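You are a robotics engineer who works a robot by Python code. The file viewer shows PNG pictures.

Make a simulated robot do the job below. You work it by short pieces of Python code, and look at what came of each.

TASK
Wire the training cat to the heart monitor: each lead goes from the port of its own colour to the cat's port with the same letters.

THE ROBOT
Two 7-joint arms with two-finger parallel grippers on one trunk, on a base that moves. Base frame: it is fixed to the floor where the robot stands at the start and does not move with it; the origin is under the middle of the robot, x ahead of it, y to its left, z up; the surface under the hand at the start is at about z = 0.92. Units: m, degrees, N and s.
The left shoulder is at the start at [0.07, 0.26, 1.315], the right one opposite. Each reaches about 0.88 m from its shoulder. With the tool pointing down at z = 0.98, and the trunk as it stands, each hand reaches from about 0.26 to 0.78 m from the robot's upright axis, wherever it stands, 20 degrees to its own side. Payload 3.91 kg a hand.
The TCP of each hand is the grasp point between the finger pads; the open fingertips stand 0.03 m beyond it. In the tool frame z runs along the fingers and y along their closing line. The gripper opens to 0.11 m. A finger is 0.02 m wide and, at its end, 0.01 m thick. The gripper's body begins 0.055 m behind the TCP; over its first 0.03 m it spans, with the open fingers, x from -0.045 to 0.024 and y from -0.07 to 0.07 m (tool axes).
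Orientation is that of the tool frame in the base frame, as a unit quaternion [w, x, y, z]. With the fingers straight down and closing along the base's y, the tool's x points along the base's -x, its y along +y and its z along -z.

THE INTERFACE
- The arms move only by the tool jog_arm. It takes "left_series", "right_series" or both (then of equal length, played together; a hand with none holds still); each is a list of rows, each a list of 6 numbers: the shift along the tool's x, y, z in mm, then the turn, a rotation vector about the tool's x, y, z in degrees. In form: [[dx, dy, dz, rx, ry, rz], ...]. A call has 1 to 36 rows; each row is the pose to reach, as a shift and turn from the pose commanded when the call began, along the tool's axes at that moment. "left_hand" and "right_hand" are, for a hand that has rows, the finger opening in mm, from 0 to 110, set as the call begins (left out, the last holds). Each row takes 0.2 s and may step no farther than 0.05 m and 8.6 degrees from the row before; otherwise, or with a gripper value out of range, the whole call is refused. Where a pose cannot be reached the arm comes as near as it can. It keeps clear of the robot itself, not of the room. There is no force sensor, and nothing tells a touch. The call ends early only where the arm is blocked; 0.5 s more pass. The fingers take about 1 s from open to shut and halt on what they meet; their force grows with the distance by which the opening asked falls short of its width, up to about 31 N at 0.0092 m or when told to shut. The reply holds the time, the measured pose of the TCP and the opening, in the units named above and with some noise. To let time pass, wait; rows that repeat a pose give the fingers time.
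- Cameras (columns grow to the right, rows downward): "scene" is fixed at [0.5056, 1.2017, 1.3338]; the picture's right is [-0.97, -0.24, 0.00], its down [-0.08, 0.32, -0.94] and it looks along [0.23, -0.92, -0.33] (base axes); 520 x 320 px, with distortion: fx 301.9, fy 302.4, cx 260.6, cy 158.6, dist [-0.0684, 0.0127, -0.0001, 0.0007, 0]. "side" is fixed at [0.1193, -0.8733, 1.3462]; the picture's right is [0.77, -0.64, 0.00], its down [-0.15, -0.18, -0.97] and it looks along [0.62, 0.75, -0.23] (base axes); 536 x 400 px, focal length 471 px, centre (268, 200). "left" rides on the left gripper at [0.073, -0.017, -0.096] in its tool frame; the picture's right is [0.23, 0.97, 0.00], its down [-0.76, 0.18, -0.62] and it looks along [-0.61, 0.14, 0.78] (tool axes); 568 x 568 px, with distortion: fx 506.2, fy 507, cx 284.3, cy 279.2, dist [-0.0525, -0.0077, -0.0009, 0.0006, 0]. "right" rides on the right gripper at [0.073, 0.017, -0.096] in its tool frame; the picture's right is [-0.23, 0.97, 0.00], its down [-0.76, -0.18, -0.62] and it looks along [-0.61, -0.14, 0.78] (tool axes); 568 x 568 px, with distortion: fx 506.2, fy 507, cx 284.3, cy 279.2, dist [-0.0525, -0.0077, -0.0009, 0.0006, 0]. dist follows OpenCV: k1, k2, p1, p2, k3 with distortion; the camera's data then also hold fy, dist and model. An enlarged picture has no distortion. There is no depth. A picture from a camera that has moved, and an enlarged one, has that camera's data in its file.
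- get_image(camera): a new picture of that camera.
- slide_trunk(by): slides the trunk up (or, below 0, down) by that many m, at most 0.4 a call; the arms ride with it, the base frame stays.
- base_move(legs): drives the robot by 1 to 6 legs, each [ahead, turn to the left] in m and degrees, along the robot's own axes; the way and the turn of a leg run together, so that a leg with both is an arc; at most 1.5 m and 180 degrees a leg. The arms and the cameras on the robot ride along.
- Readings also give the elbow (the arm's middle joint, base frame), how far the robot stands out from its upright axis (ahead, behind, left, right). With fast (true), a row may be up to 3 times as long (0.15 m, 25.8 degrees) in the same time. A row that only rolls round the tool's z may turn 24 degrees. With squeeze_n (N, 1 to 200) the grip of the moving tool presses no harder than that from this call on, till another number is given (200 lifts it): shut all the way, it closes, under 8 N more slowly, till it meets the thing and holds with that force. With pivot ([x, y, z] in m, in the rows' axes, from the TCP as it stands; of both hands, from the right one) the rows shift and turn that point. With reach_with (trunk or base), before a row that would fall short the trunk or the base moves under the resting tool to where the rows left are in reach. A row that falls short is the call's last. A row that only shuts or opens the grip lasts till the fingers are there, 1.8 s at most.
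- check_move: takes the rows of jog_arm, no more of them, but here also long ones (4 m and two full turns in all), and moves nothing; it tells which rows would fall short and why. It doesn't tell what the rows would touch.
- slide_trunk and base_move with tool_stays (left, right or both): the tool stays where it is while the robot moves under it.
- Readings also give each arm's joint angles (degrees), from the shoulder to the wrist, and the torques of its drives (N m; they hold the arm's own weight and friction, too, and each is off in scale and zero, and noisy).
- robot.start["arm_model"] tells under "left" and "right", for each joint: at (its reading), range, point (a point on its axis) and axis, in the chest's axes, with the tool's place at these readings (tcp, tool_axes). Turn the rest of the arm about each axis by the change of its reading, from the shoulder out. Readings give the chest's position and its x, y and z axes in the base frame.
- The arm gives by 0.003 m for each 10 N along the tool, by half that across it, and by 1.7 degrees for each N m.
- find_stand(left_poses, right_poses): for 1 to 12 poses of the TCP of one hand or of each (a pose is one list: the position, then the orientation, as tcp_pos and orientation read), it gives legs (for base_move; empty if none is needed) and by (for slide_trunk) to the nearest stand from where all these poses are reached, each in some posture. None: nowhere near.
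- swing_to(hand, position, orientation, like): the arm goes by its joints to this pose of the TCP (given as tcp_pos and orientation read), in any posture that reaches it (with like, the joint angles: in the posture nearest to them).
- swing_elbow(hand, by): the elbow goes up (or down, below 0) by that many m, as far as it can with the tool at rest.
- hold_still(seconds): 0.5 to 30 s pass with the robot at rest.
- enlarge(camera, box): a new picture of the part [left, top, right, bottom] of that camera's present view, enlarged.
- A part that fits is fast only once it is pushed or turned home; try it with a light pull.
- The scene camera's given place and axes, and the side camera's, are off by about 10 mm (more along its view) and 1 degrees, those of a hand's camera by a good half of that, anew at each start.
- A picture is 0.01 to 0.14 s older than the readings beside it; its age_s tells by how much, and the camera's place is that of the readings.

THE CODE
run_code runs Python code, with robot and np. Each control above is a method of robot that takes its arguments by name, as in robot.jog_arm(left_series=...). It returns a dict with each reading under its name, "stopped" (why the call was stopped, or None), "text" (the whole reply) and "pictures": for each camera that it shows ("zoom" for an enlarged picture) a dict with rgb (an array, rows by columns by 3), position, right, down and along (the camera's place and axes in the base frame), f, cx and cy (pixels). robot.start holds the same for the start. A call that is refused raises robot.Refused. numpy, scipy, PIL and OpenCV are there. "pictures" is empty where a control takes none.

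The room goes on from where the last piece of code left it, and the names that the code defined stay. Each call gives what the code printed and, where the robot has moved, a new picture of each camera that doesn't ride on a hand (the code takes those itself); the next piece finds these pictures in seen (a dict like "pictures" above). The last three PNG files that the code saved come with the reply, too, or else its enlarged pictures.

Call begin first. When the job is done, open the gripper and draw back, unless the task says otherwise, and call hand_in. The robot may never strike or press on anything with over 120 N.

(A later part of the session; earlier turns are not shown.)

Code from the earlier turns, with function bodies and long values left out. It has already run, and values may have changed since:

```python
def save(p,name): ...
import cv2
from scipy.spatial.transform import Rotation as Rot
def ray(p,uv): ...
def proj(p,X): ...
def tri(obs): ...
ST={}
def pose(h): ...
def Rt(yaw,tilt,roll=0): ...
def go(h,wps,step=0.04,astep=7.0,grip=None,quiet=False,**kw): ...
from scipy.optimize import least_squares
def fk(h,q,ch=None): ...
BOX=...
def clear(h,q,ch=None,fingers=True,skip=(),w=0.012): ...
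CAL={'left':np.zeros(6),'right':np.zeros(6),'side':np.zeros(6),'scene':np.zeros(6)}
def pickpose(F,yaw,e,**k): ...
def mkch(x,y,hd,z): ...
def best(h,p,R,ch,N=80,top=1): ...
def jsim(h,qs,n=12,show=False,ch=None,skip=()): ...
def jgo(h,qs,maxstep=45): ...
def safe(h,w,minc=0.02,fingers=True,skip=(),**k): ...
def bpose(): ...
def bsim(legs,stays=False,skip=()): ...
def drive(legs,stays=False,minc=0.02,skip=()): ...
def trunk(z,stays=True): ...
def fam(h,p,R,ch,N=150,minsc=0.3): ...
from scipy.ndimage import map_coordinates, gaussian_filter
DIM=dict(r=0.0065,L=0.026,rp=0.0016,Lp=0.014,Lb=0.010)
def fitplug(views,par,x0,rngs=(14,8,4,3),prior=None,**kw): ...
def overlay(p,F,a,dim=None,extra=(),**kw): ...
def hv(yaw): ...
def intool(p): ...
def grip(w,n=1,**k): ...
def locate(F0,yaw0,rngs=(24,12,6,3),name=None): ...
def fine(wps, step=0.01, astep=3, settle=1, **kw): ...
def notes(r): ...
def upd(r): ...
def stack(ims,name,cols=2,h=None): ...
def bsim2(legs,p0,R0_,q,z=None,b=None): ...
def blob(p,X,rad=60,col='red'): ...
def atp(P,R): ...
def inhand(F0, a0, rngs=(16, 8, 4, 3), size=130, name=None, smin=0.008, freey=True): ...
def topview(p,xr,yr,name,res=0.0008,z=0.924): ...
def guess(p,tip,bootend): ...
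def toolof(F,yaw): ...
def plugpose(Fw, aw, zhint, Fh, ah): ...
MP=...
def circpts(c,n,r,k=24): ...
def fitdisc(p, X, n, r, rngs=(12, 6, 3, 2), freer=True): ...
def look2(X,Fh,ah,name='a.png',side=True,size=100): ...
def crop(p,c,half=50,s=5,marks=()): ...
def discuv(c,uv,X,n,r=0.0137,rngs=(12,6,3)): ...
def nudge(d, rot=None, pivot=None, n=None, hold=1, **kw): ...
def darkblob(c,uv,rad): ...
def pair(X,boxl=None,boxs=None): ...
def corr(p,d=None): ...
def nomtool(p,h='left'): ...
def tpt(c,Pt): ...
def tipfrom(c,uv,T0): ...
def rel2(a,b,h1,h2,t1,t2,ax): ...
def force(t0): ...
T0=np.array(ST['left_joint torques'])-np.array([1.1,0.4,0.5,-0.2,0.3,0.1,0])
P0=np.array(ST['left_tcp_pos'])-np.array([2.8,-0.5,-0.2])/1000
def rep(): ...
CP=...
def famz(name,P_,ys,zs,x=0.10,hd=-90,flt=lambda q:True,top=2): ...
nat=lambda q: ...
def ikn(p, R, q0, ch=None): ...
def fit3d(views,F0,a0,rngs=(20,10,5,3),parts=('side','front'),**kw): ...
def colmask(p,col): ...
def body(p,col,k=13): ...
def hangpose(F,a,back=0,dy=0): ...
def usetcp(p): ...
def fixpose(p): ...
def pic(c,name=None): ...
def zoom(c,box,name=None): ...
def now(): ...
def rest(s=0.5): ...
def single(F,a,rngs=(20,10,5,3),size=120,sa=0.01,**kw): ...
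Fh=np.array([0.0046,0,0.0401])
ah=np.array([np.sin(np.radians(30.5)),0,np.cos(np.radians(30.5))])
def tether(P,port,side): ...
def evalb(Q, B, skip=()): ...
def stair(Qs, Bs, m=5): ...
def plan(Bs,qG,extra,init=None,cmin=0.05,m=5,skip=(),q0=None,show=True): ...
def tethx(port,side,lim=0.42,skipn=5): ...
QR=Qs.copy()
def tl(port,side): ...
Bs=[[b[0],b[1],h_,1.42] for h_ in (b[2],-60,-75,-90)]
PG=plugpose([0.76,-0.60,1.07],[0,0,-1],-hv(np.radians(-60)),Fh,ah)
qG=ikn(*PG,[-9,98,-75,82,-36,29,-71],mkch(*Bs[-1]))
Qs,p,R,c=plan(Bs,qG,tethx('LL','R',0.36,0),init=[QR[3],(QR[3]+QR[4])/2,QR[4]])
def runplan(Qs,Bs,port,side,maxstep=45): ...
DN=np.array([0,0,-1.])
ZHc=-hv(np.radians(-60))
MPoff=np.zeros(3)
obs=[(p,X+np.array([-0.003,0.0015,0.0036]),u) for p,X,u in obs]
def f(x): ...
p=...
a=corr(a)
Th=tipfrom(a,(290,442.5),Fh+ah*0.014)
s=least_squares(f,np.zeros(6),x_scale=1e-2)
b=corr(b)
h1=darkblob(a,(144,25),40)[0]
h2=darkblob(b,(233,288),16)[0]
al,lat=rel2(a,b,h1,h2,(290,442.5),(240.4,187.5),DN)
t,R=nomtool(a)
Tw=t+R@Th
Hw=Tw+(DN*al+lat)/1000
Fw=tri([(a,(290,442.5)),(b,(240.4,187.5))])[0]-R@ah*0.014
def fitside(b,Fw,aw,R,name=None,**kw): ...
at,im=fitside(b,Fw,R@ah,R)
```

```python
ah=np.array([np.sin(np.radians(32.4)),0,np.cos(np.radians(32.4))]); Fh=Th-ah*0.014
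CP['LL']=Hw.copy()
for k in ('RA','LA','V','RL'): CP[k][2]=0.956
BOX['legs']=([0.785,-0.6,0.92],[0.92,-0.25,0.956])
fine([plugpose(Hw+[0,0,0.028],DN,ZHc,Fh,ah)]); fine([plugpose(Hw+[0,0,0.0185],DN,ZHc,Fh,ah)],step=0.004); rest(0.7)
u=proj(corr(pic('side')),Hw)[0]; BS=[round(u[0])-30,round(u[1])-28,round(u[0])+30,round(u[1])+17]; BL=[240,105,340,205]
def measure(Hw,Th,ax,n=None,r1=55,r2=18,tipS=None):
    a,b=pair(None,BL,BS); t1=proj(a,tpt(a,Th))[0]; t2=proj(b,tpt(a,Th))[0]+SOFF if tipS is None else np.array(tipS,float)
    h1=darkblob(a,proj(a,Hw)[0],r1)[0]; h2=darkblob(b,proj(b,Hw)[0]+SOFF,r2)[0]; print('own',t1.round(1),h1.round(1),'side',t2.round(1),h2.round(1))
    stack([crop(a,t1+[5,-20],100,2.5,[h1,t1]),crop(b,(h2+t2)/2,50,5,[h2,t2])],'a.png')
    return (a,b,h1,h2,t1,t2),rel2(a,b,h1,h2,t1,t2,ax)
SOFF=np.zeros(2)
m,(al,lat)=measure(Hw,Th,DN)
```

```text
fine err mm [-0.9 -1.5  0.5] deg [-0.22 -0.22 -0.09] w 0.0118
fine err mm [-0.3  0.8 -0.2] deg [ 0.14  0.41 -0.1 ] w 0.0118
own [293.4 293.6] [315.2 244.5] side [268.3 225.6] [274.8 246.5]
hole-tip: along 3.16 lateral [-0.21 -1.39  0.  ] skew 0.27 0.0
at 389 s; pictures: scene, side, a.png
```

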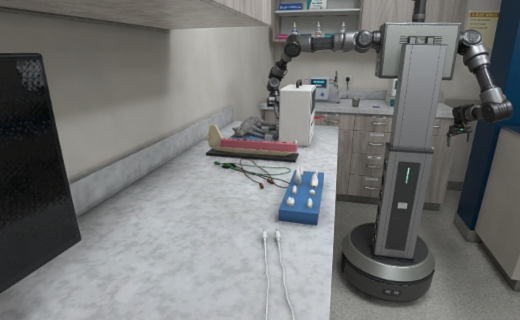

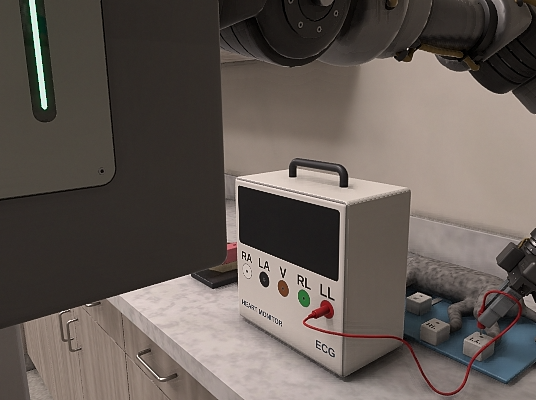

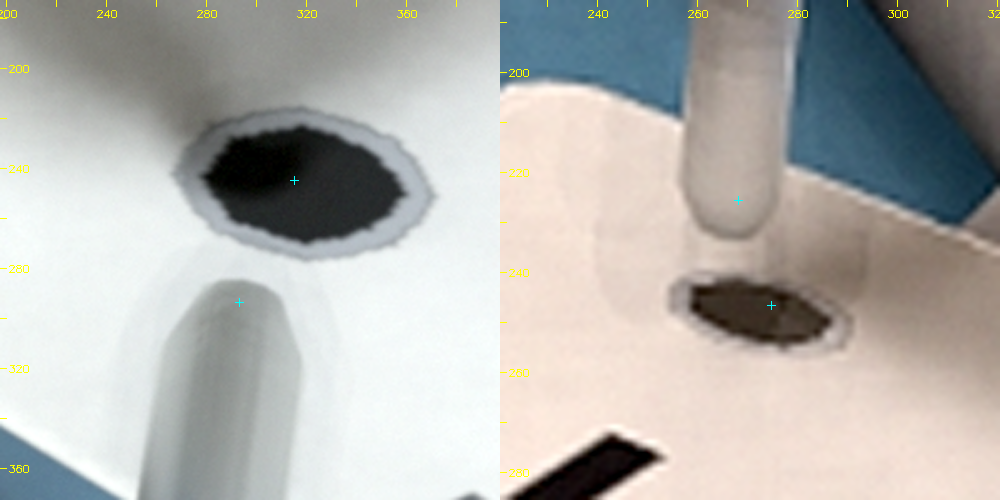

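```python
_db=darkblob
def darkblob(c,uv,rad):
    for i in range(3): uv,st=_db(c,uv,rad)
    return uv,st
a,b=m[0],m[1]; h1,st=darkblob(a,(319,246),65); h2=darkblob(b,(272,247),22)[0]; print(h1,st,h2)
al,lat=rel2(a,b,h1,h2,m[4],(266.6,231),DN); SOFF=np.array([266.6,231])-m[5]
Hw=tpt(a,Th)+(DN*al+lat)/1000; print(Hw)
REFCAT=dict(a=a,H=Hw.copy(),h1=h1,wide=zoom('left',[200,50,440,290]))
for r_ in (0.0023,0.003): print(fitdisc(a,Hw,DN,r_,rngs=(5,3,2)))
nudge(lat+DN*(al-1.2)); rest()
m,(al,lat)=measure(Hw,Th,DN)
```

```text
[304.4309 235.1756] [ 250  184  110   87 4094] [278.0257 245.3255]
hole-tip: along 2.60 lateral [ 1.16 -1.75  0.  ] skew 0.28 0.35
[ 0.8053 -0.5696  0.9572]
(array([310.087 , 242.7514]), np.float64(0.002417783173147433), 0.5696658550805631, array([ 0.8046, -0.5694,  0.9572]))
(array([309.1518, 241.9815]), np.float64(0.0028139771178018044), 0.4446055419112075, array([ 0.8047, -0.5694,  0.9572]))
nudge [ 1.2 -1.8 -1.4] read [ 0.8 -3.1 -1.6] dtorque [ 0.1  0.1  0.3 -0.1 -0.1 -0.1 -0.1] w 0.0118
own [293.4 293.6] [294.1 268.3] side [283.4 244.8] [278.7 247.1]
hole-tip: along 1.33 lateral [0.18 0.5  0.  ] skew 0.22 0.34
at 390 s; pictures: scene, side, a.png
```

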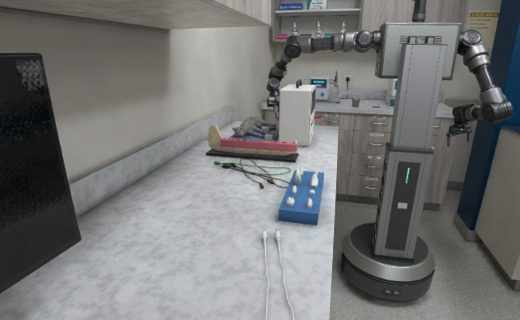

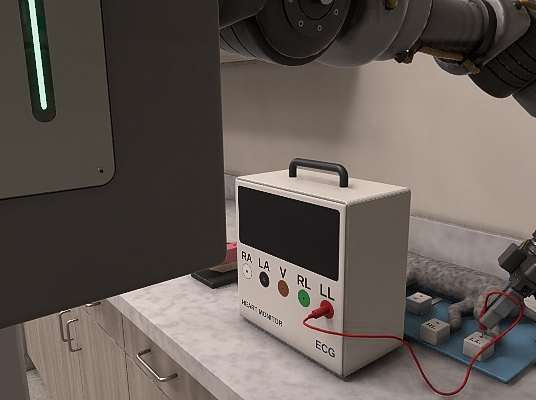

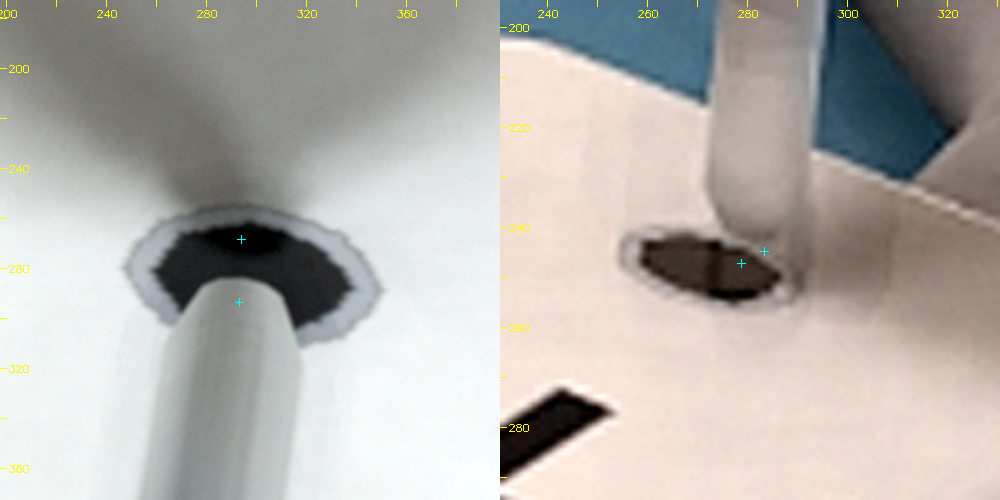

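```python
def darkblob(c,uv,rad,th=0.25):
    g=gaussian_filter(c['rgb'].astype(float).max(2),0.8); yy,xx=np.mgrid[:g.shape[0],:g.shape[1]]
    for i in range(2):
        near=np.hypot(xx-uv[0],yy-uv[1])<rad; lo=np.percentile(g[near],3); hi=np.percentile(g[near],85); mk=((g<(lo+th*(hi-lo)))&near).astype(np.uint8)
        n,lab,st,cen=cv2.connectedComponentsWithStats(mk); i=1+np.argmax(st[1:,4]); uv=cen[i]
    return uv,st[i]
print(darkblob(REFCAT['a'],(319,246),65),darkblob(b,(272,247),22,0.35))
a,b=m[0],m[1]
al,lat=rel2(a,b,(299,283),(272.5,247.7),m[4],(281.5,241),DN)
nudge(lat*0.8); rest()
a,b=pair(None,BL,BS); t1=proj(a,tpt(a,Th))[0]
stack([crop(a,t1+[5,-20],100,2.5,[t1]),crop(b,(272,240),50,5,[(272.5,247.7)])],'a.png')
```

```text
(array([317.6527, 245.8751]), array([ 279,  223,   80,   47, 2571], dtype=int32)) (array([272.7979, 247.6473]), array([259, 241,  29,  14, 292], dtype=int32))
hole-tip: along 1.50 lateral [-0.96  0.95  0.  ] skew 0.13 0.0
nudge [-0.8  0.8  0. ] read [ 0.   1.2 -0.1] dtorque [-0.1  0.4 -0.3  0.2  0.   0.   0.1] w 0.0118
at 391 s; pictures: scene, side, a.png
```

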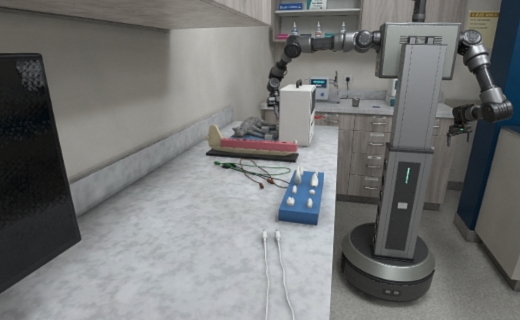

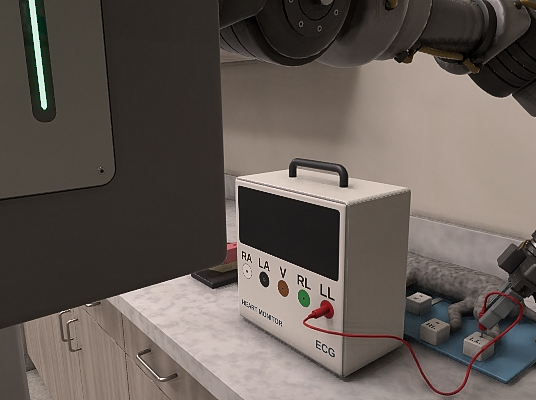

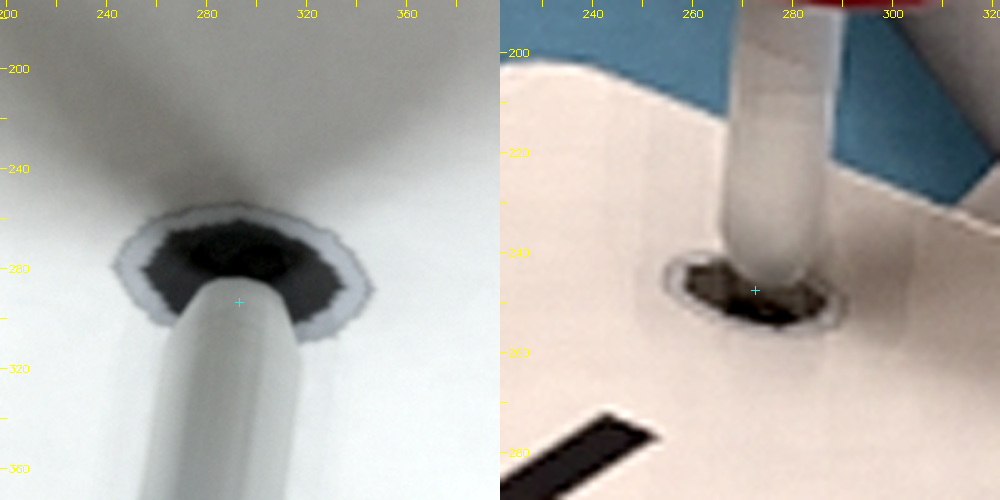

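```python
def push(ax,gap,lat0=np.zeros(3),fmax=16,step=3.0,nmax=14):
    global T0,P0,CMD
    rest(); T0=np.array(ST['left_joint torques']); rest(); T0=(T0+np.array(ST['left_joint torques']))/2
    tip=lambda:(pose('left')[0]+pose('left')[1]@Fh)*1000
    P0=tip()+lat0; CMD=0; last=0; stall=0
    for i in range(nmax):
        d=tip()-P0; la=d-ax*(d@ax); R=now()[1]; v=ax*step-np.clip(la*(0.7 if i==0 else 0.4),-0.6,0.6)
        upd(robot.jog_arm(left_series=[[float(x) for x in np.r_[R.T@v*k/3,0,0,0]] for k in (1,2,3,3)])); CMD+=step
        d=tip()-P0; dep=d@ax-gap; Fo=force(T0); print('cmd %.0f depth %.1f lat'%(CMD,dep),(d-ax*(d@ax)).round(1),'F',Fo.round(1),'w',ST['left_gripper_width'])
        stall=stall+1 if dep-last<0.5 else 0; last=dep
        if dep>12.8 and stall>=1: return True
        if Fo@ax>fmax or (dep<1.5 and stall>=2 and Fo@ax>5) or dep>17: print('halt'); return False
    return False
al,lat=rel2(a,b,(295,283),(272.5,247.7),t1,(275.7,244.5),DN)
ok=push(DN,al,lat); print(ok)
stack(pair(None,BL,BS),'a.png',2,400)
```

```text
hole-tip: along 0.84 lateral [-0.19  0.34  0.  ] skew 0.68 0.81
cmd 3 depth 3.0 lat [ 2.3 -0.7  0. ] F [ 0.1 -0.5 -0.2] w 0.0118
cmd 6 depth 4.4 lat [ 2.3 -1.5  0. ] F [-1.1  1.  -2.4] w 0.0118
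cmd 9 depth 7.1 lat [ 2.2 -1.6  0. ] F [-1.4  0.8 -2.2] w 0.0118
cmd 12 depth 9.0 lat [ 0.9 -0.8  0. ] F [-2.1  2.7 -3.5] w 0.0118
cmd 15 depth 9.4 lat [ 0.3 -1.5  0. ] F [-3.1  1.9 -7.4] w 0.0118
cmd 18 depth 13.1 lat [ 1.4 -0.7  0. ] F [-2.8  3.2 -5.4] w 0.0118
cmd 21 depth 14.7 lat [ 1.1 -0.5  0. ] F [-3.9  3.3 -8.6] w 0.0118
cmd 24 depth 14.8 lat [ 1.  -0.6  0. ] F [ -3.4   3.6 -15.2] w 0.0118
True
at 399 s; pictures: scene, side, a.png
```

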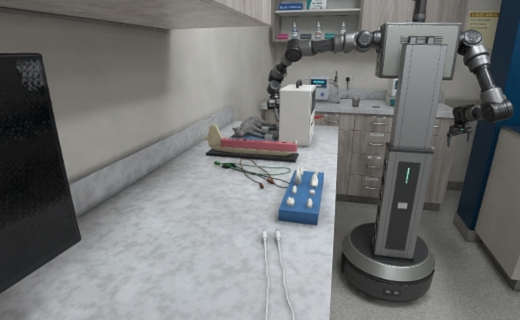

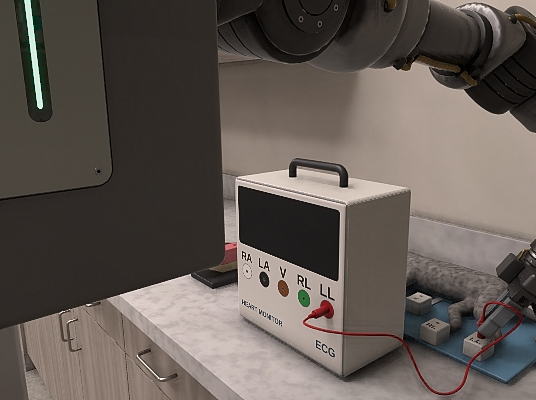

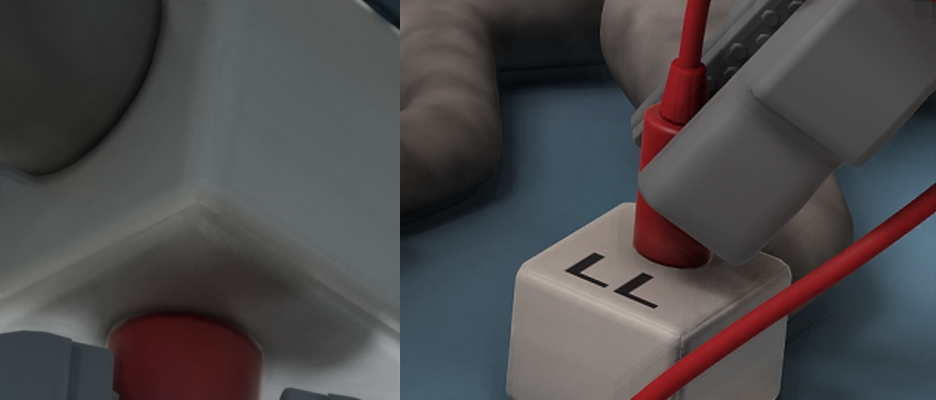

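```python
def pulltest(ax):
    tip=lambda:(pose('left')[0]+pose('left')[1]@Fh)*1000
    d0=(tip()-P0)@ax; over=CMD-d0; R=now()[1]; back=0
    for s_ in (over*0.6,over*0.3,1.5,1.2,1.2):
        upd(robot.jog_arm(left_series=[[float(x) for x in np.r_[R.T@(-ax*s_)*k/3,0,0,0]] for k in (1,2,3,3)])); back+=s_
        f=force(T0)@ax; mv=(tip()-P0)@ax-d0; print('back %.1f moved %.1f F %.1f'%(back,mv,f))
        if f<-2.0 or mv<-1.2: break
    upd(robot.jog_arm(left_series=[[float(x) for x in np.r_[R.T@(ax*1.3),0,0,0]]]*2)); return mv>-1.2
def letgo(w=28):
    grip(w,n=3); p0,R0_=pose('left')
    go('left',[(p0-R0_[:,2]*0.012+R0_[:,0]*0.012,R0_),(p0-R0_[:,2]*0.045+R0_[:,0]*0.04,R0_)],step=0.008,quiet=True); rest(1)
if pulltest(DN):
    letgo(); stack([zoom('side',[400,250,536,400]),pic('left')],'a.png',2,450)
```

```text
back 5.0 moved -0.0 F 6.4
back 7.6 moved -0.1 F 2.0
back 9.1 moved -0.1 F 0.5
back 10.3 moved -0.1 F -1.1
back 11.5 moved -0.2 F -4.9
at 409 s; pictures: scene, side, a.png
```

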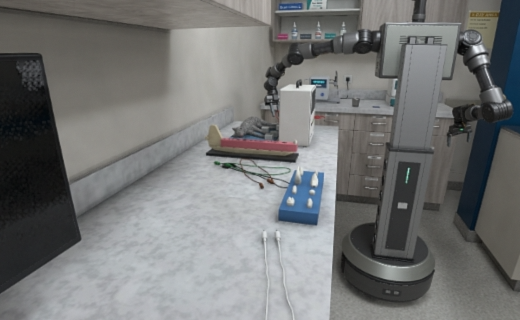

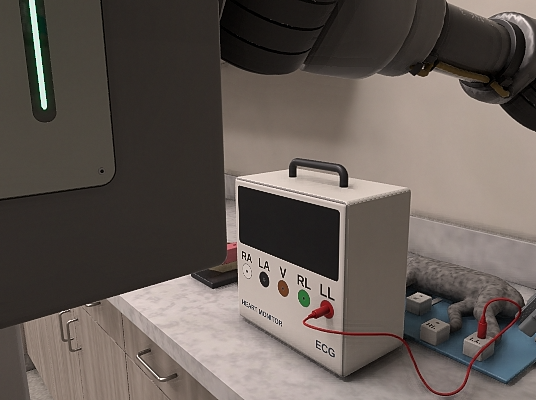

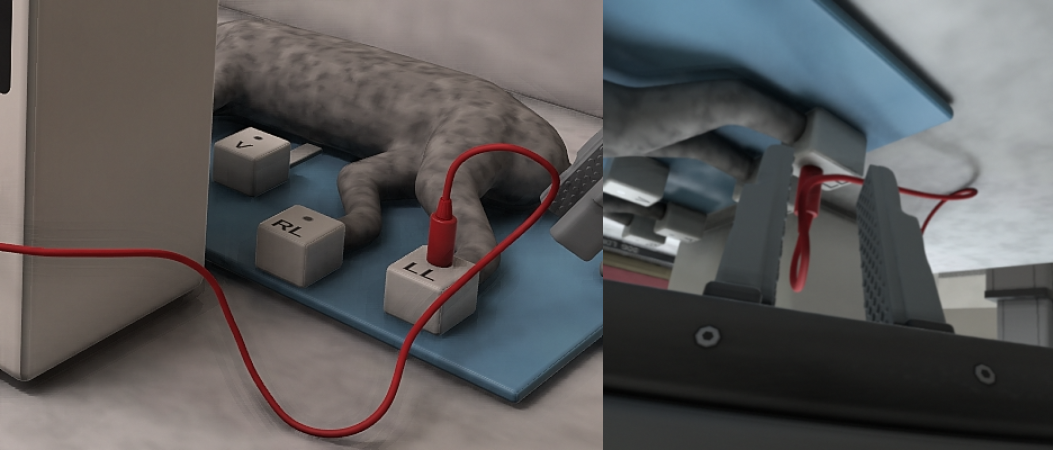

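```python
BOX['redc']=([0.5,-0.68,0.92],[0.86,-0.42,1.05]); BOX.pop('hang2')
p0,R0_=pose('left'); go('left',[(p0+[0.02,-0.04,0.03],R0_),(p0+[0.0,-0.05,0.12],R0_)],step=0.015)
none=lambda p,R:np.zeros(1)
b=bpose(); Bs=[[*b,1.42],[b[0],0.05,b[2],1.42]]
ch=mkch(0.1,0.05,-90,1.42)
k=fam('left',np.array([0.68,0.12,1.17]),Rt(-10,45),ch,minsc=0.3)
qT=[55,15,-30,100,-20,-40,-30]; print(fk('left',qT)[0],fk('left',qT)[2][3]); jsim('left',[[30,80,-50,100,-50,10,-60],qT],n=4,show=True)
```

```text
>> left hand out of reach, approached as far as the arm can: row 6 (row 6: joint 3, 5 at its end (1 is at the shoulder); short by 0.004 m and 0.0 degrees)
short by 0.06985628103470734 time: 410.3
left_tcp_pos: [0.8558, -0.6755, 1.0633]
left_orientation: [-0.14, 0.83, -0.481, -0.243]
left_gripper_width: 0.0276
left_joint angles: [85.6, 74.0, -143.9, 41.3, -84.8, 39.6, -102.2]
left_joint torques: [5.95, 0.12, 0.78, -3.48, -0.89, 0.2, -0.27]
left_elbow: [0.7198, -0.7035, 1.3841]
left hand out of reach, approached as far as the arm can: row 6 (row 6: joint 3, 5 at its end (1 is at the shoulder); short by 0.004 m and 0.0 degrees)
right_tcp_pos: [-0.2771, -0.7606, 0.8669]
right_orientation: [0.009, 0.618, 0.767, -0.174]
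right_gripper_width: 0.1098
right_joint angles: [-35.0, 17.7, 0.2, 120.7, 0.4, -70.6, -0.7]
right_joint torques: [-3.11, 4.1, 3.17, 6.7, 0.18, -0.01, 0.06]
right_elbow: [-0.2777, -0.3998, 1.106]
left joints allow a turn about the tool's z of: [70.0, -270.0]
trunk travel left (down, up): [-0.927, 0.013]
robot x, y, heading: [0.0998, -0.5106, -89.8]
stands out: [0.368, 0.284, 0.869, 0.445]
chest position: [0.0992, -0.5158, 1.4175]
chest axes: [[0.0012, -1.0, -0.0006], [1.0, 0.0012, -0.0002], [0.0002, -0.0006, 1.0]]
left p [ 0.8558 -0.6755  1.0633] z [-0.269  0.467 -0.843] x [ 0.419 -0.731 -0.539] w 0.0276 q [85.6, 74.0, -143.9, 41.3, -84.8, 39.6, -102.2] elbow [0.7198, -0.7035, 1.3841] t 410.3
none
[ 0.1756 -1.2326  1.4384] [ 0.4427 -0.9032  1.2274]
[  86.   74. -144.   41.  -85.   40. -102.] [ 0.85 -0.67  1.06]
[  67.   76. -113.   61.  -73.   30.  -88.] [ 0.76 -0.75  0.98]
[ 49.  78. -81.  80. -62.  20. -74.] [ 0.67 -0.84  0.97]
[ 30.  80. -50. 100. -50.  10. -60.] [ 0.58 -0.94  1.04]
[ 30.  80. -50. 100. -50.  10. -60.] [ 0.58 -0.94  1.04]
[ 38.  58. -43. 100. -40.  -7. -50.] [ 0.43 -1.11  1.11]
[ 47.  37. -37. 100. -30. -23. -40.] [ 0.28 -1.21  1.27]
[ 55.  15. -30. 100. -20. -40. -30.] [ 0.18 -1.23  1.44]
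jsim (-0.006, 'redc', 'grip') self 0.178 lo [ 0.15 -1.26  0.93] hi [ 0.96 -0.53  1.49]
at 410 s; pictures: scene, side
```

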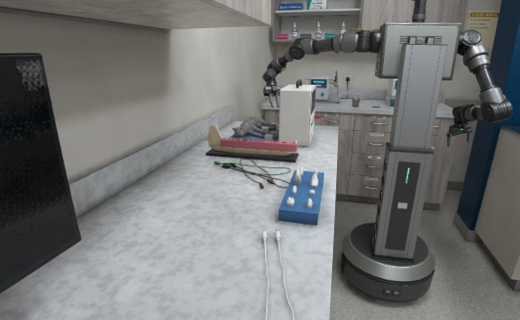

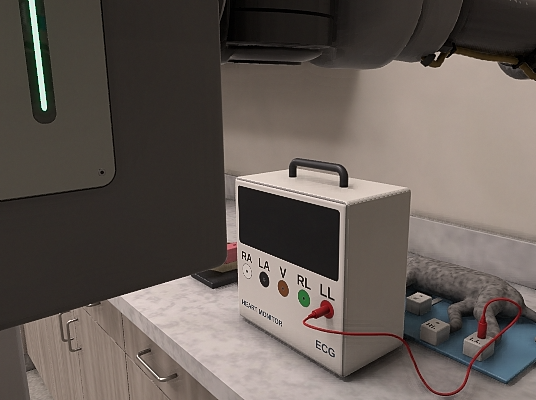

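```python
def here(): return [*bpose(),ST['chest position'][2]]
def armplan(qG,n=2,extra=none,init=None,cmin=0.05,run=True,minc=0.02,skip=(),maxstep=45):
    Qs,p,R,c=plan([here()]*(n+1),qG,extra,init=init,cmin=cmin,show=False,skip=skip)
    for q in Qs: print('   ',q.round(0),fk('left',q)[0].round(2))
    if run:
        if c<minc: print('NOT MOVED'); return False
        return jgo('left',Qs[1:],maxstep)
    return Qs
BOX['redc']=([0.5,-0.66,0.92],[0.84,-0.42,1.03])
qT=[55,20,-60,110,-20,-40,-40]; print(fk('left',qT)[0],fk('left',qT)[2][3])
if armplan(qT,2,minc=0.015):
    drive([[-0.5,0]])
for st in [(0.1,0.0,-90,1.3),(0.1,0.0,-60,1.3),(0.05,0.0,-45,1.3)]:
    print(st); k=fam('left',np.array([0.70,0.14,1.15]),Rt(-10,45),mkch(*st),minsc=0.5)
```

```text
[ 0.0455 -1.1081  1.2751] [ 0.464  -0.8928  1.2209]
cost 1.4 clear 0.018 redc self 0.191
    [  86.   74. -144.   41.  -85.   40. -102.] [ 0.85 -0.67  1.06]
    [  79.   51. -112.   64.  -61.   14.  -82.] [ 0.62 -1.03  0.98]
    [ 67.  36. -86.  87. -41. -13. -61.] [ 0.26 -1.14  1.03]
    [ 55.  20. -60. 110. -20. -40. -40.] [ 0.05 -1.11  1.28]
deviates [ 55.  20. -60. 110. -20. -40. -40.]
left p [ 0.046  -1.1076  1.2764] z [-0.727 -0.659 -0.192] x [ 0.605 -0.747  0.277] w 0.0276 q [70.3, 24.5, -82.3, 110.5, -6.2, -39.0, -29.3] elbow [0.4904, -0.9229, 1.3024] t 414.9
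(0.1, 0.0, -90, 1.3)
none
(0.1, 0.0, -60, 1.3)
none
(0.05, 0.0, -45, 1.3)
at 415 s; pictures: scene, side
```

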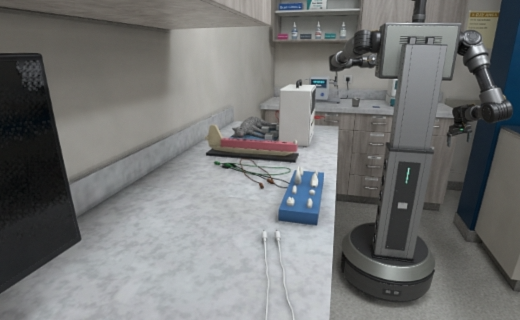

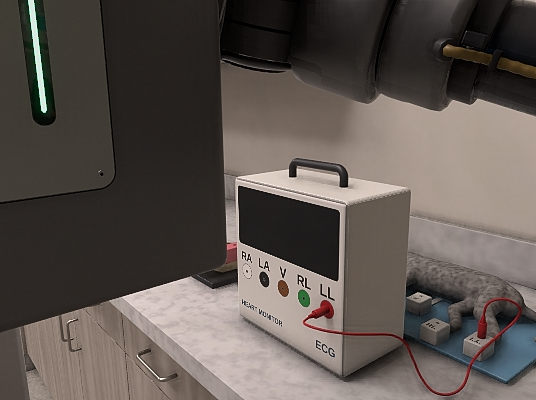

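```python
legs=[[-0.56,0],[0,55],[-0.10,0]]
c=bsim(legs)
legs=[[-0.48,0],[0,50],[-0.15,0]]
if drive(legs,minc=0.03):
    for z in (1.3,1.42):
        print(z); k=fam('left',np.array([0.70,0.14,1.17]),Rt(-15,45),mkch(*bpose(),z),minsc=0.7)
```

```text
bsim (0.027, 'handle', 'upper', 'L', -71) end [  0.016   0.106 -34.8  ] err 0 q [ 70.  24. -82. 110.  -6. -39. -29.]
legs [[-0.48, 0.0], [0.0, 50.0], [-0.15, 0.0]]
bsim (0.005, 'handle', 'upper', 'L', -65) end [ -0.017   0.065 -39.8  ] err 0 q [ 70.  24. -82. 110.  -6. -39. -29.]
NOT MOVED
at 415 s; pictures: none, as the robot has not moved
```

```python
jgo('left',[[88,22,-88,105,-15,-30,-30]])
if drive([[-0.48,0],[0,50],[-0.15,0]],minc=0.03):
    for z in (1.3,1.42):
        print(z); k=fam('left',np.array([0.70,0.14,1.17]),Rt(-15,45),mkch(*bpose(),z),minsc=0.7)
```

```text
left p [ 0.0244 -1.129   1.3531] z [-0.772 -0.599 -0.211] x [ 0.402 -0.718  0.568] w 0.0276 q [86.5, 21.9, -86.7, 105.0, -15.4, -30.6, -31.2] elbow [0.4745, -0.9483, 1.3972] t 416.2
legs [[-0.48, 0.0], [0.0, 50.0], [-0.15, 0.0]]
bsim (0.002, 'cab', 'upper', 'L', -40) end [ -0.017   0.065 -39.8  ] err 0 q [ 86.  22. -87. 105. -15. -31. -31.]
NOT MOVED
at 416 s; pictures: scene, side
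```

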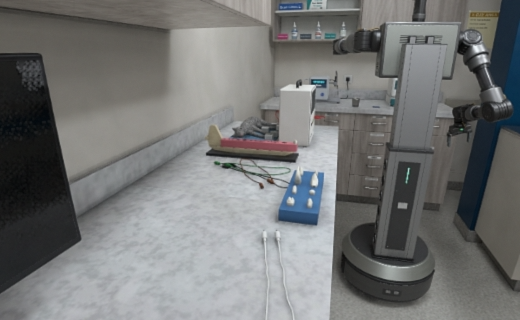

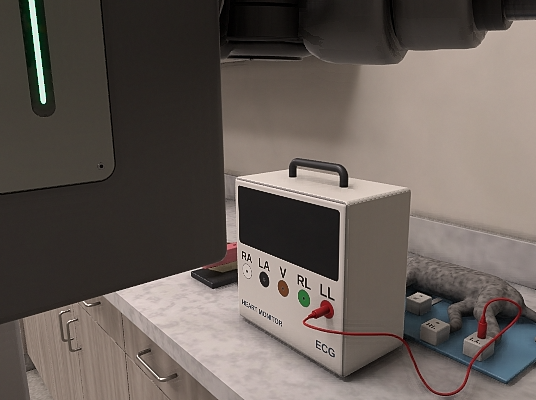

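```python
if drive([[-0.33,0],[0,30],[-0.26,0],[0,22]],minc=0.03):
    for z in (1.3,1.42):
        print(z); k=fam('left',np.array([0.70,0.14,1.17]),Rt(-15,45),mkch(*bpose(),z),minsc=0.7)
```

```text
legs [[-0.33, 0.0], [0.0, 30.0], [-0.26, 0.0], [0.0, 22.0]]
bsim (np.float64(0.07), 'base-counter') end [ -0.032   0.044 -37.8  ] err 0 q [ 86.  22. -87. 105. -15. -31. -31.]
base [ -0.0291   0.0494 -39.    ] [-0.0292, 0.0483, 1.419]
left p [ 0.3994 -0.3957  1.353 ] z [-0.026 -0.977 -0.211] x [ 0.812 -0.143  0.566] w 0.0276 q [86.4, 21.9, -86.5, 104.9, -15.4, -30.5, -31.3] elbow [0.5413, 0.065, 1.3979] t 422.9
1.3
   (1.05, 21, 0.133, [-25.0, 115.0, 19.0, 123.0, -54.0, -27.0, -23.0], [0.48, 0.41, 1.44])
   (1.02, 20, 0.133, [124.0, -3.0, 114.0, 123.0, 57.0, -28.0, -5.0], [0.45, 0.01, 1.5])
1.42
   (1.25, 25, 0.113, [71.0, 79.0, -78.0, 119.0, -59.0, -45.0, -39.0], [0.49, 0.43, 1.39])
   (1.24, 25, 0.114, [94.0, 79.0, -106.0, 119.0, -54.0, -44.0, -38.0], [0.5, 0.43, 1.42])
   (1.16, 23, 0.111, [107.0, 0.0, 121.0, 119.0, 56.0, -44.0, -1.0], [0.49, -0.0, 1.51])
   (1.11, 22, 0.115, [-44.0, 119.0, 9.0, 120.0, -27.0, -40.0, -29.0], [0.51, 0.37, 1.54])
   (0.96, 19, 0.113, [49.0, 77.0, -51.0, 119.0, -65.0, -46.0, -41.0], [0.49, 0.43, 1.37])
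   (0.82, 16, 0.083, [20.0, 11.0, 28.0, 120.0, 24.0, -99.0, 152.0], [0.36, 0.18, 1.08])
   (0.72, 14, 0.067, [17.0, 24.0, 10.0, 119.0, 57.0, -101.0, 141.0], [0.39, 0.25, 1.1])
at 423 s; pictures: scene, side
```

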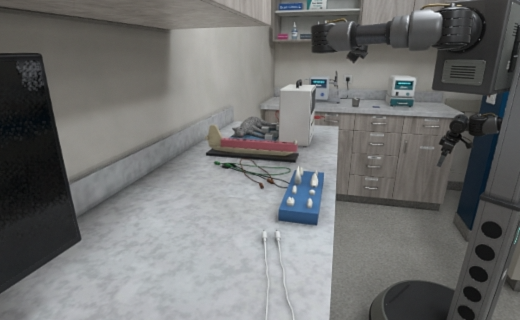

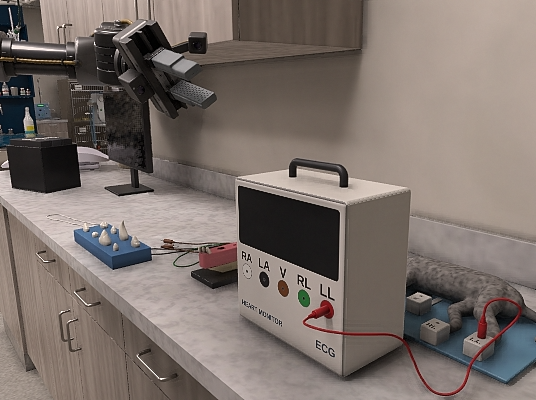

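```python
qv=ikn(np.array([0.70,0.15,1.19]),Rt(-10,48),[80,79,-88,119,-57,-45,-39]); print(qv)
if armplan(qv,1):
    grip(110,n=3); rest(); PV=pic('left','a.png'); topview(PV,(0.58,1.0),(0.0,0.42),'b.png',res=0.0006)
```

```text
[ 82.0231  79.3963 -87.4058 121.7243 -65.2733 -48.5233 -28.8585]
cost 0.46 clear 0.048 mon self 0.234
    [ 86.  22. -86. 105. -15. -30. -31.] [ 0.4  -0.4   1.35]
    [ 86.  51. -85. 121. -40. -38. -30.] [ 0.57 -0.18  1.27]
    [ 82.  79. -87. 122. -65. -49. -29.] [0.7  0.15 1.19]
left p [0.7019 0.1488 1.1903] z [ 0.73  -0.132 -0.671] x [ 0.661 -0.116  0.741] w 0.0276 q [81.4, 79.7, -86.6, 121.5, -64.6, -48.0, -29.7] elbow [0.4985, 0.4301, 1.4045] t 426.3
at 428 s; pictures: scene, side, a.png, b.png
```

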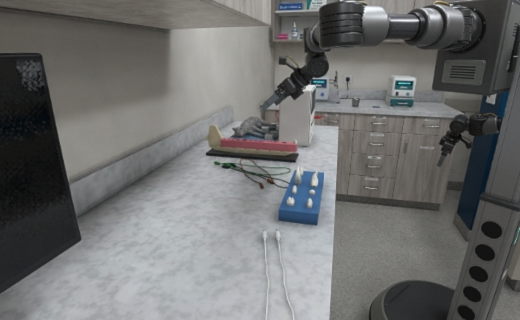

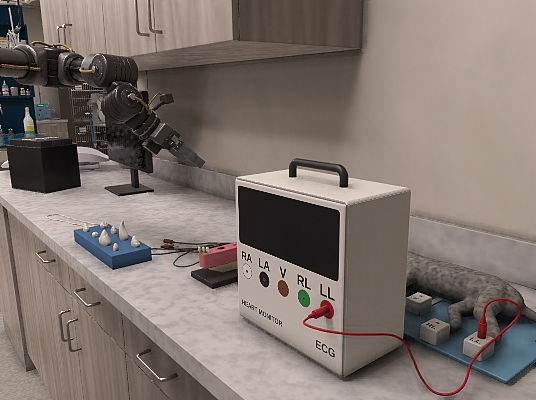

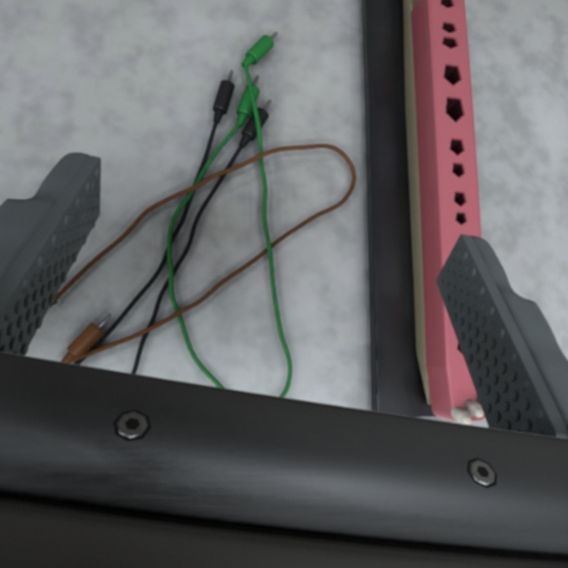

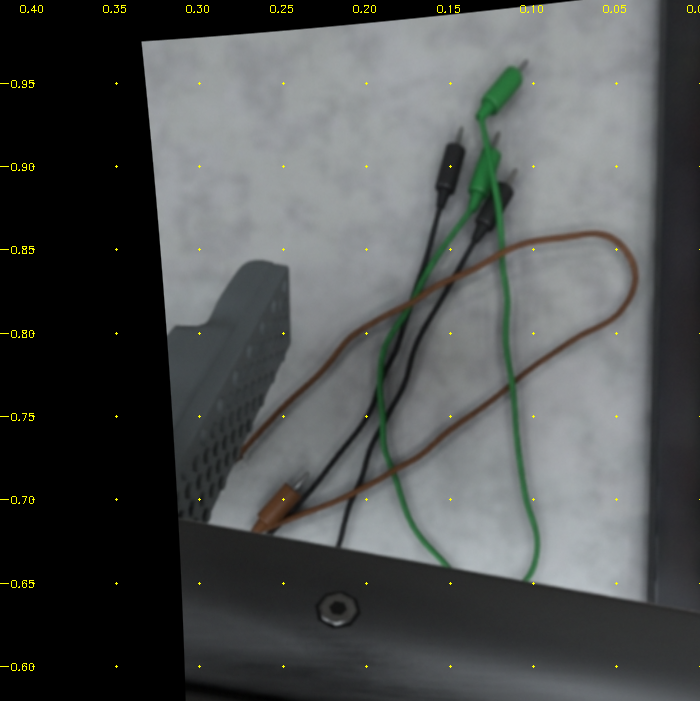

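```python
F,yaw=guess(PV,(277,33),(246,64)); print(F,yaw)
PH=pickpose(F+[0,0,0.05],yaw,38); PK=pickpose(F,yaw,38)
for d in (0.08,0.14):
    for z in (1.22,1.32):
        b=bpose(); ch=mkch(*(b[:2]+d*hv(np.radians(b[2]))[:2]),b[2],z); o=best('left',*PK,ch,100,top=100); print(d,z,[x for x in o if x!=-1 and x[3][2]<0 and x[3][0]>20][:1])
```

```text
[0.9513 0.1124 0.926 ] -40.22026095670255
0.08 1.22 [(1.24, 27, 0.074, [92.0, 76.0, -120.0, 74.0, -11.0, 6.0, -84.0], [0.57, 0.36, 1.21])]
0.08 1.32 [(1.39, 35, 0.084, [70.0, 68.0, -112.0, 63.0, 3.0, 8.0, -82.0], [0.58, 0.33, 1.25])]
0.14 1.22 [(1.28, 30, 0.077, [92.0, 85.0, -117.0, 85.0, -13.0, 2.0, -89.0], [0.58, 0.37, 1.21])]
0.14 1.32 [(1.54, 32, 0.092, [70.0, 77.0, -115.0, 75.0, 7.0, 4.0, -85.0], [0.6, 0.34, 1.27])]
at 428 s; pictures: none, as the robot has not moved
```

```python
grip(26,n=3); trunk(1.32,stays=False)
if drive([[0.08,0]]):
    if safe('left',[pickpose(F+[0,0,0.10],yaw,38),pickpose(F+[0,0,0.04],yaw,38)],step=0.02):
        rest(); print(clear('left',ST['left_joint angles'])); F,yaw,im=locate(F,yaw,rngs=(40,20,10,5,3)); stack([im,pic('left')],'a.png',2,500)
```

```text
chest [-0.0297, 0.0492, 1.3229]
left p [0.7016 0.1494 1.0915] z [ 0.733 -0.129 -0.668] x [ 0.658 -0.117  0.744] w 0.0259 q [79.1, 79.4, -84.5, 121.4, -64.9, -48.9, -29.7] elbow [0.4985, 0.4265, 1.307] t 431.8
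legs [[0.08, 0.0]]
bsim (0.074, 'teeth', 'grip', 'L', -39) end [  0.033  -0.001 -39.   ] err 0 q [ 79.  79. -84. 121. -65. -49. -30.]
base [  0.0333  -0.0002 -39.    ] [0.0366, -0.0036, 1.3229]
left p [0.7668 0.0987 1.0901] z [ 0.732 -0.126 -0.669] x [ 0.659 -0.116  0.743] w 0.0259 q [79.1, 79.3, -84.6, 121.4, -64.9, -48.9, -29.7] elbow [0.5582, 0.3724, 1.3066] t 433.3
sim: clear (0.04, 'counter', 'grip') err 0.0 margin 31 q [ 64.  73. -92.  69.  -9.   6. -91.]
left p [0.9243 0.1358 0.9875] z [ 0.603 -0.51  -0.613] x [ 0.468 -0.396  0.79 ] w 0.0259 q [61.1, 73.4, -88.5, 68.6, -10.5, 5.7, -92.2] elbow [0.5663, 0.3542, 1.2573] t 436.3
(0.041, 'counter', 'grip')
plug [0.9537 0.1132 0.9263] -36.7 res 0.58
at 437 s; pictures: scene, side, a.png
```

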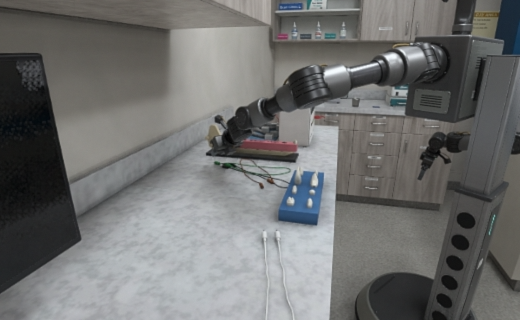

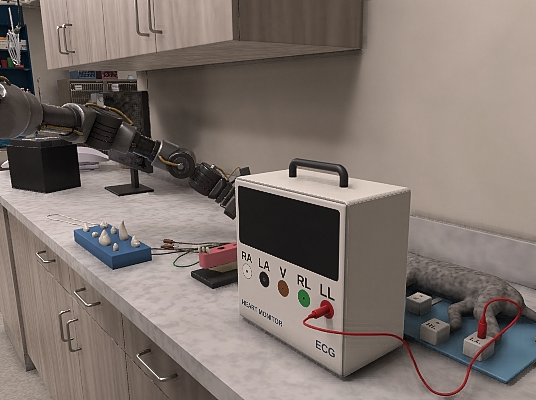

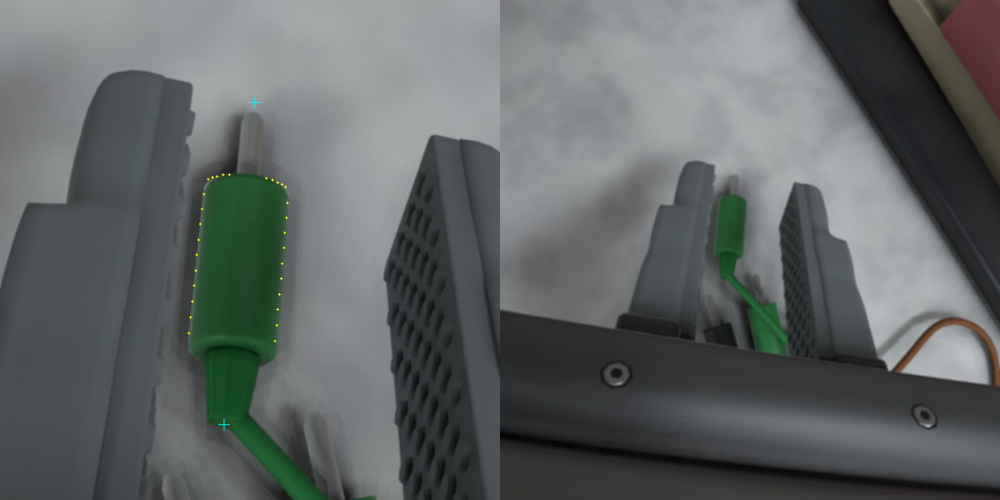

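```python
def descend(F,yaw,e=38,f=0.017):
    fine([pickpose(F+[0,0,0.012],yaw,e,f=f)],step=0.008); fine([pickpose(F+[0,0,0.0003],yaw,e,f=f)],step=0.004); rest()
    F,yaw,im=locate(F,yaw,rngs=(20,10,5,3)); toolof(F,yaw); return F,yaw,im
F,yaw,im=descend(F,yaw); save(dict(rgb=im),'a.png')
```

```text
fine err mm [-1.9  0.1  0.4] deg [-0.16 -0.16 -0.35] w 0.0259
fine err mm [ 1.6 -0.9 -0.9] deg [0.39 0.03 0.05] w 0.0259
plug [0.9538 0.1134 0.9263] -36.7 res 0.43
ahead of corner 15.6 side -0.4 up 6.5 dyaw -0.4
at 440 s; pictures: scene, side, a.png
```

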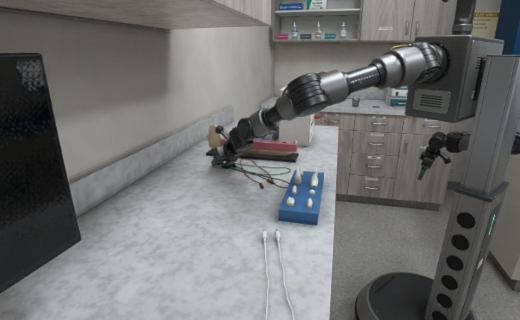

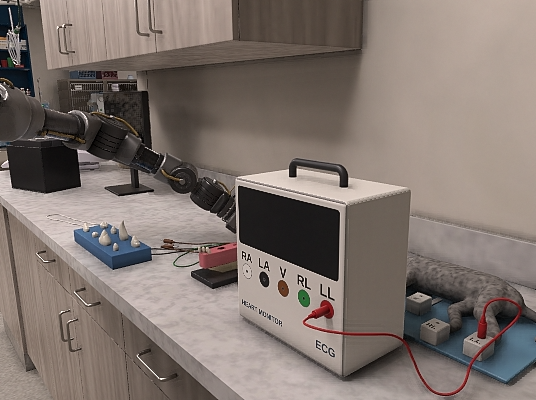

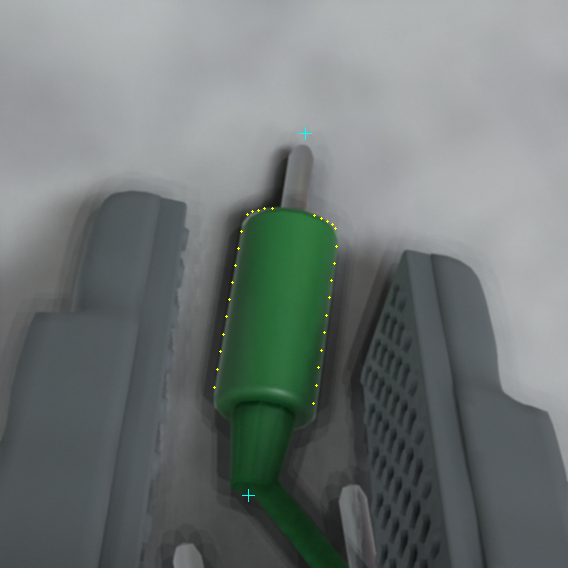

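```python
def closeup():
    print(grip(0,n=3,squeeze_n=8)); rest(); print(grip(0,n=2,squeeze_n=200)); rest()
nudge(-hv(np.radians(yaw))*1.0+[0,0,0.4]); closeup()
BL=[240,115,340,215]; a=zoom('left',BL)
p0,R0_=pose('left'); go('left',[(p0+[0,0,0.03],R0_),(p0+[-0.04,0.0,0.14],Rt(-40,60))],step=0.012); rest()
b=zoom('left',BL); stack([a,b,pic('left')],'a.png',3,380); zoom('scene',[190,110,320,190],'b.png')
```

```text
nudge [-0.8  0.6  0.4] read [-1.4  0.1  1.4] dtorque [-0.2 -0.4  0.1  0.   0.1  0.   0. ] w 0.0259
0.0121
0.0112
left p [0.8863 0.1332 1.0874] z [ 0.662 -0.562 -0.496] x [ 0.379 -0.321  0.868] w 0.0112 q [62.5, 85.6, -82.1, 89.5, -10.1, -2.9, -90.4] elbow [0.53, 0.4104, 1.2964] t 446.7
at 447 s; pictures: scene, side, a.png, b.png
```

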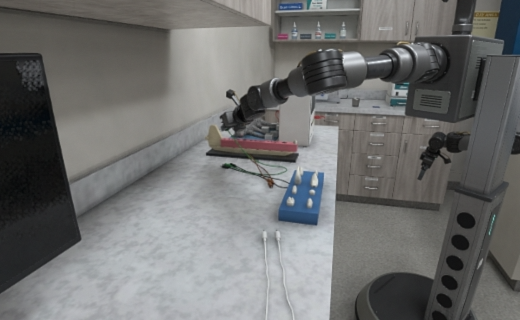

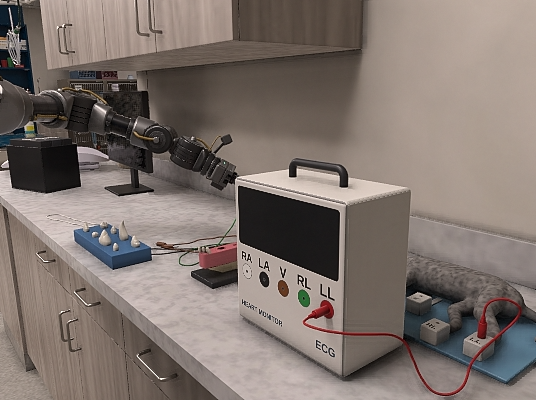

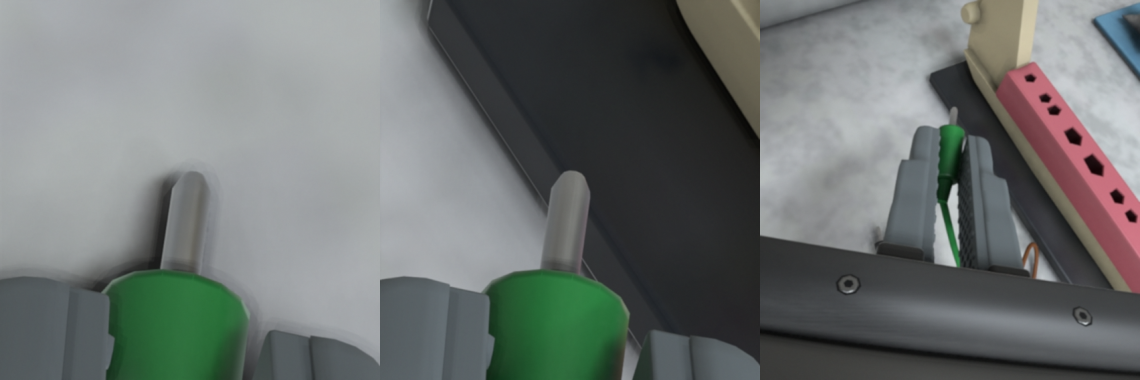

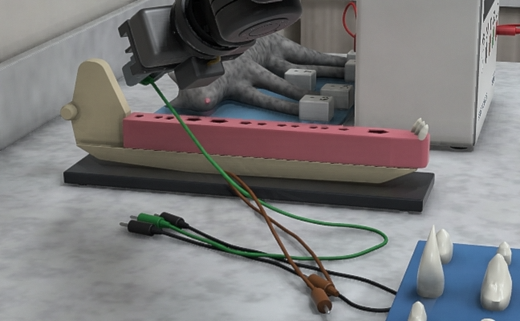

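```python
safe('left',[([0.86,0.08,1.17],Rt(-40,65))],step=0.015)
if drive([[-0.10,0]]):
    w=[([0.72,0.12,1.25],Rt(-40,70)),([0.67,0.11,1.32],Rt(-45,75)),([0.66,0.11,1.43],Rt(-45,78))]
    safe('left',w,step=0.015,astep=5)
stack([zoom('scene',[200,100,330,200]),zoom('side',[130,190,250,280])],'a.png',2,380)
```

```text
sim: clear (0.088, 'ramus', 'grip') err 0.0 margin 42 q [ 69.  87. -76. 102. -18. -14. -86.]
left p [0.8617 0.0805 1.1698] z [ 0.696 -0.58  -0.424] x [ 0.324 -0.273  0.906] w 0.0112 q [68.2, 86.8, -75.0, 102.0, -18.9, -13.9, -86.4] elbow [0.5254, 0.4153, 1.3134] t 449.1
legs [[-0.1, 0.0]]
bsim (0.062, 'caster') end [ -0.045   0.063 -38.9  ] err 0 q [ 68.  87. -75. 102. -19. -14. -86.]
base [ -0.0409   0.0599 -39.    ] [-0.0442, 0.0612, 1.3222]
left p [0.7819 0.1442 1.1713] z [ 0.695 -0.581 -0.423] x [ 0.324 -0.272  0.906] w 0.0112 q [68.2, 86.9, -75.0, 102.0, -18.8, -13.9, -86.4] elbow [0.4482, 0.4806, 1.3079] t 450.7
sim: clear (0.036, 'cab', 'grip') err 0.0 margin 18 q [ 94.  86. -49. 122. -60. -16. -63.]
left p [0.6619 0.1071 1.4309] z [ 0.692 -0.69  -0.214] x [ 0.153 -0.15   0.977] w 0.0112 q [90.0, 85.0, -44.4, 122.1, -61.5, -15.5, -62.3] elbow [0.4516, 0.4761, 1.3456] t 455.2
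at 456 s; pictures: scene, side, a.png
```

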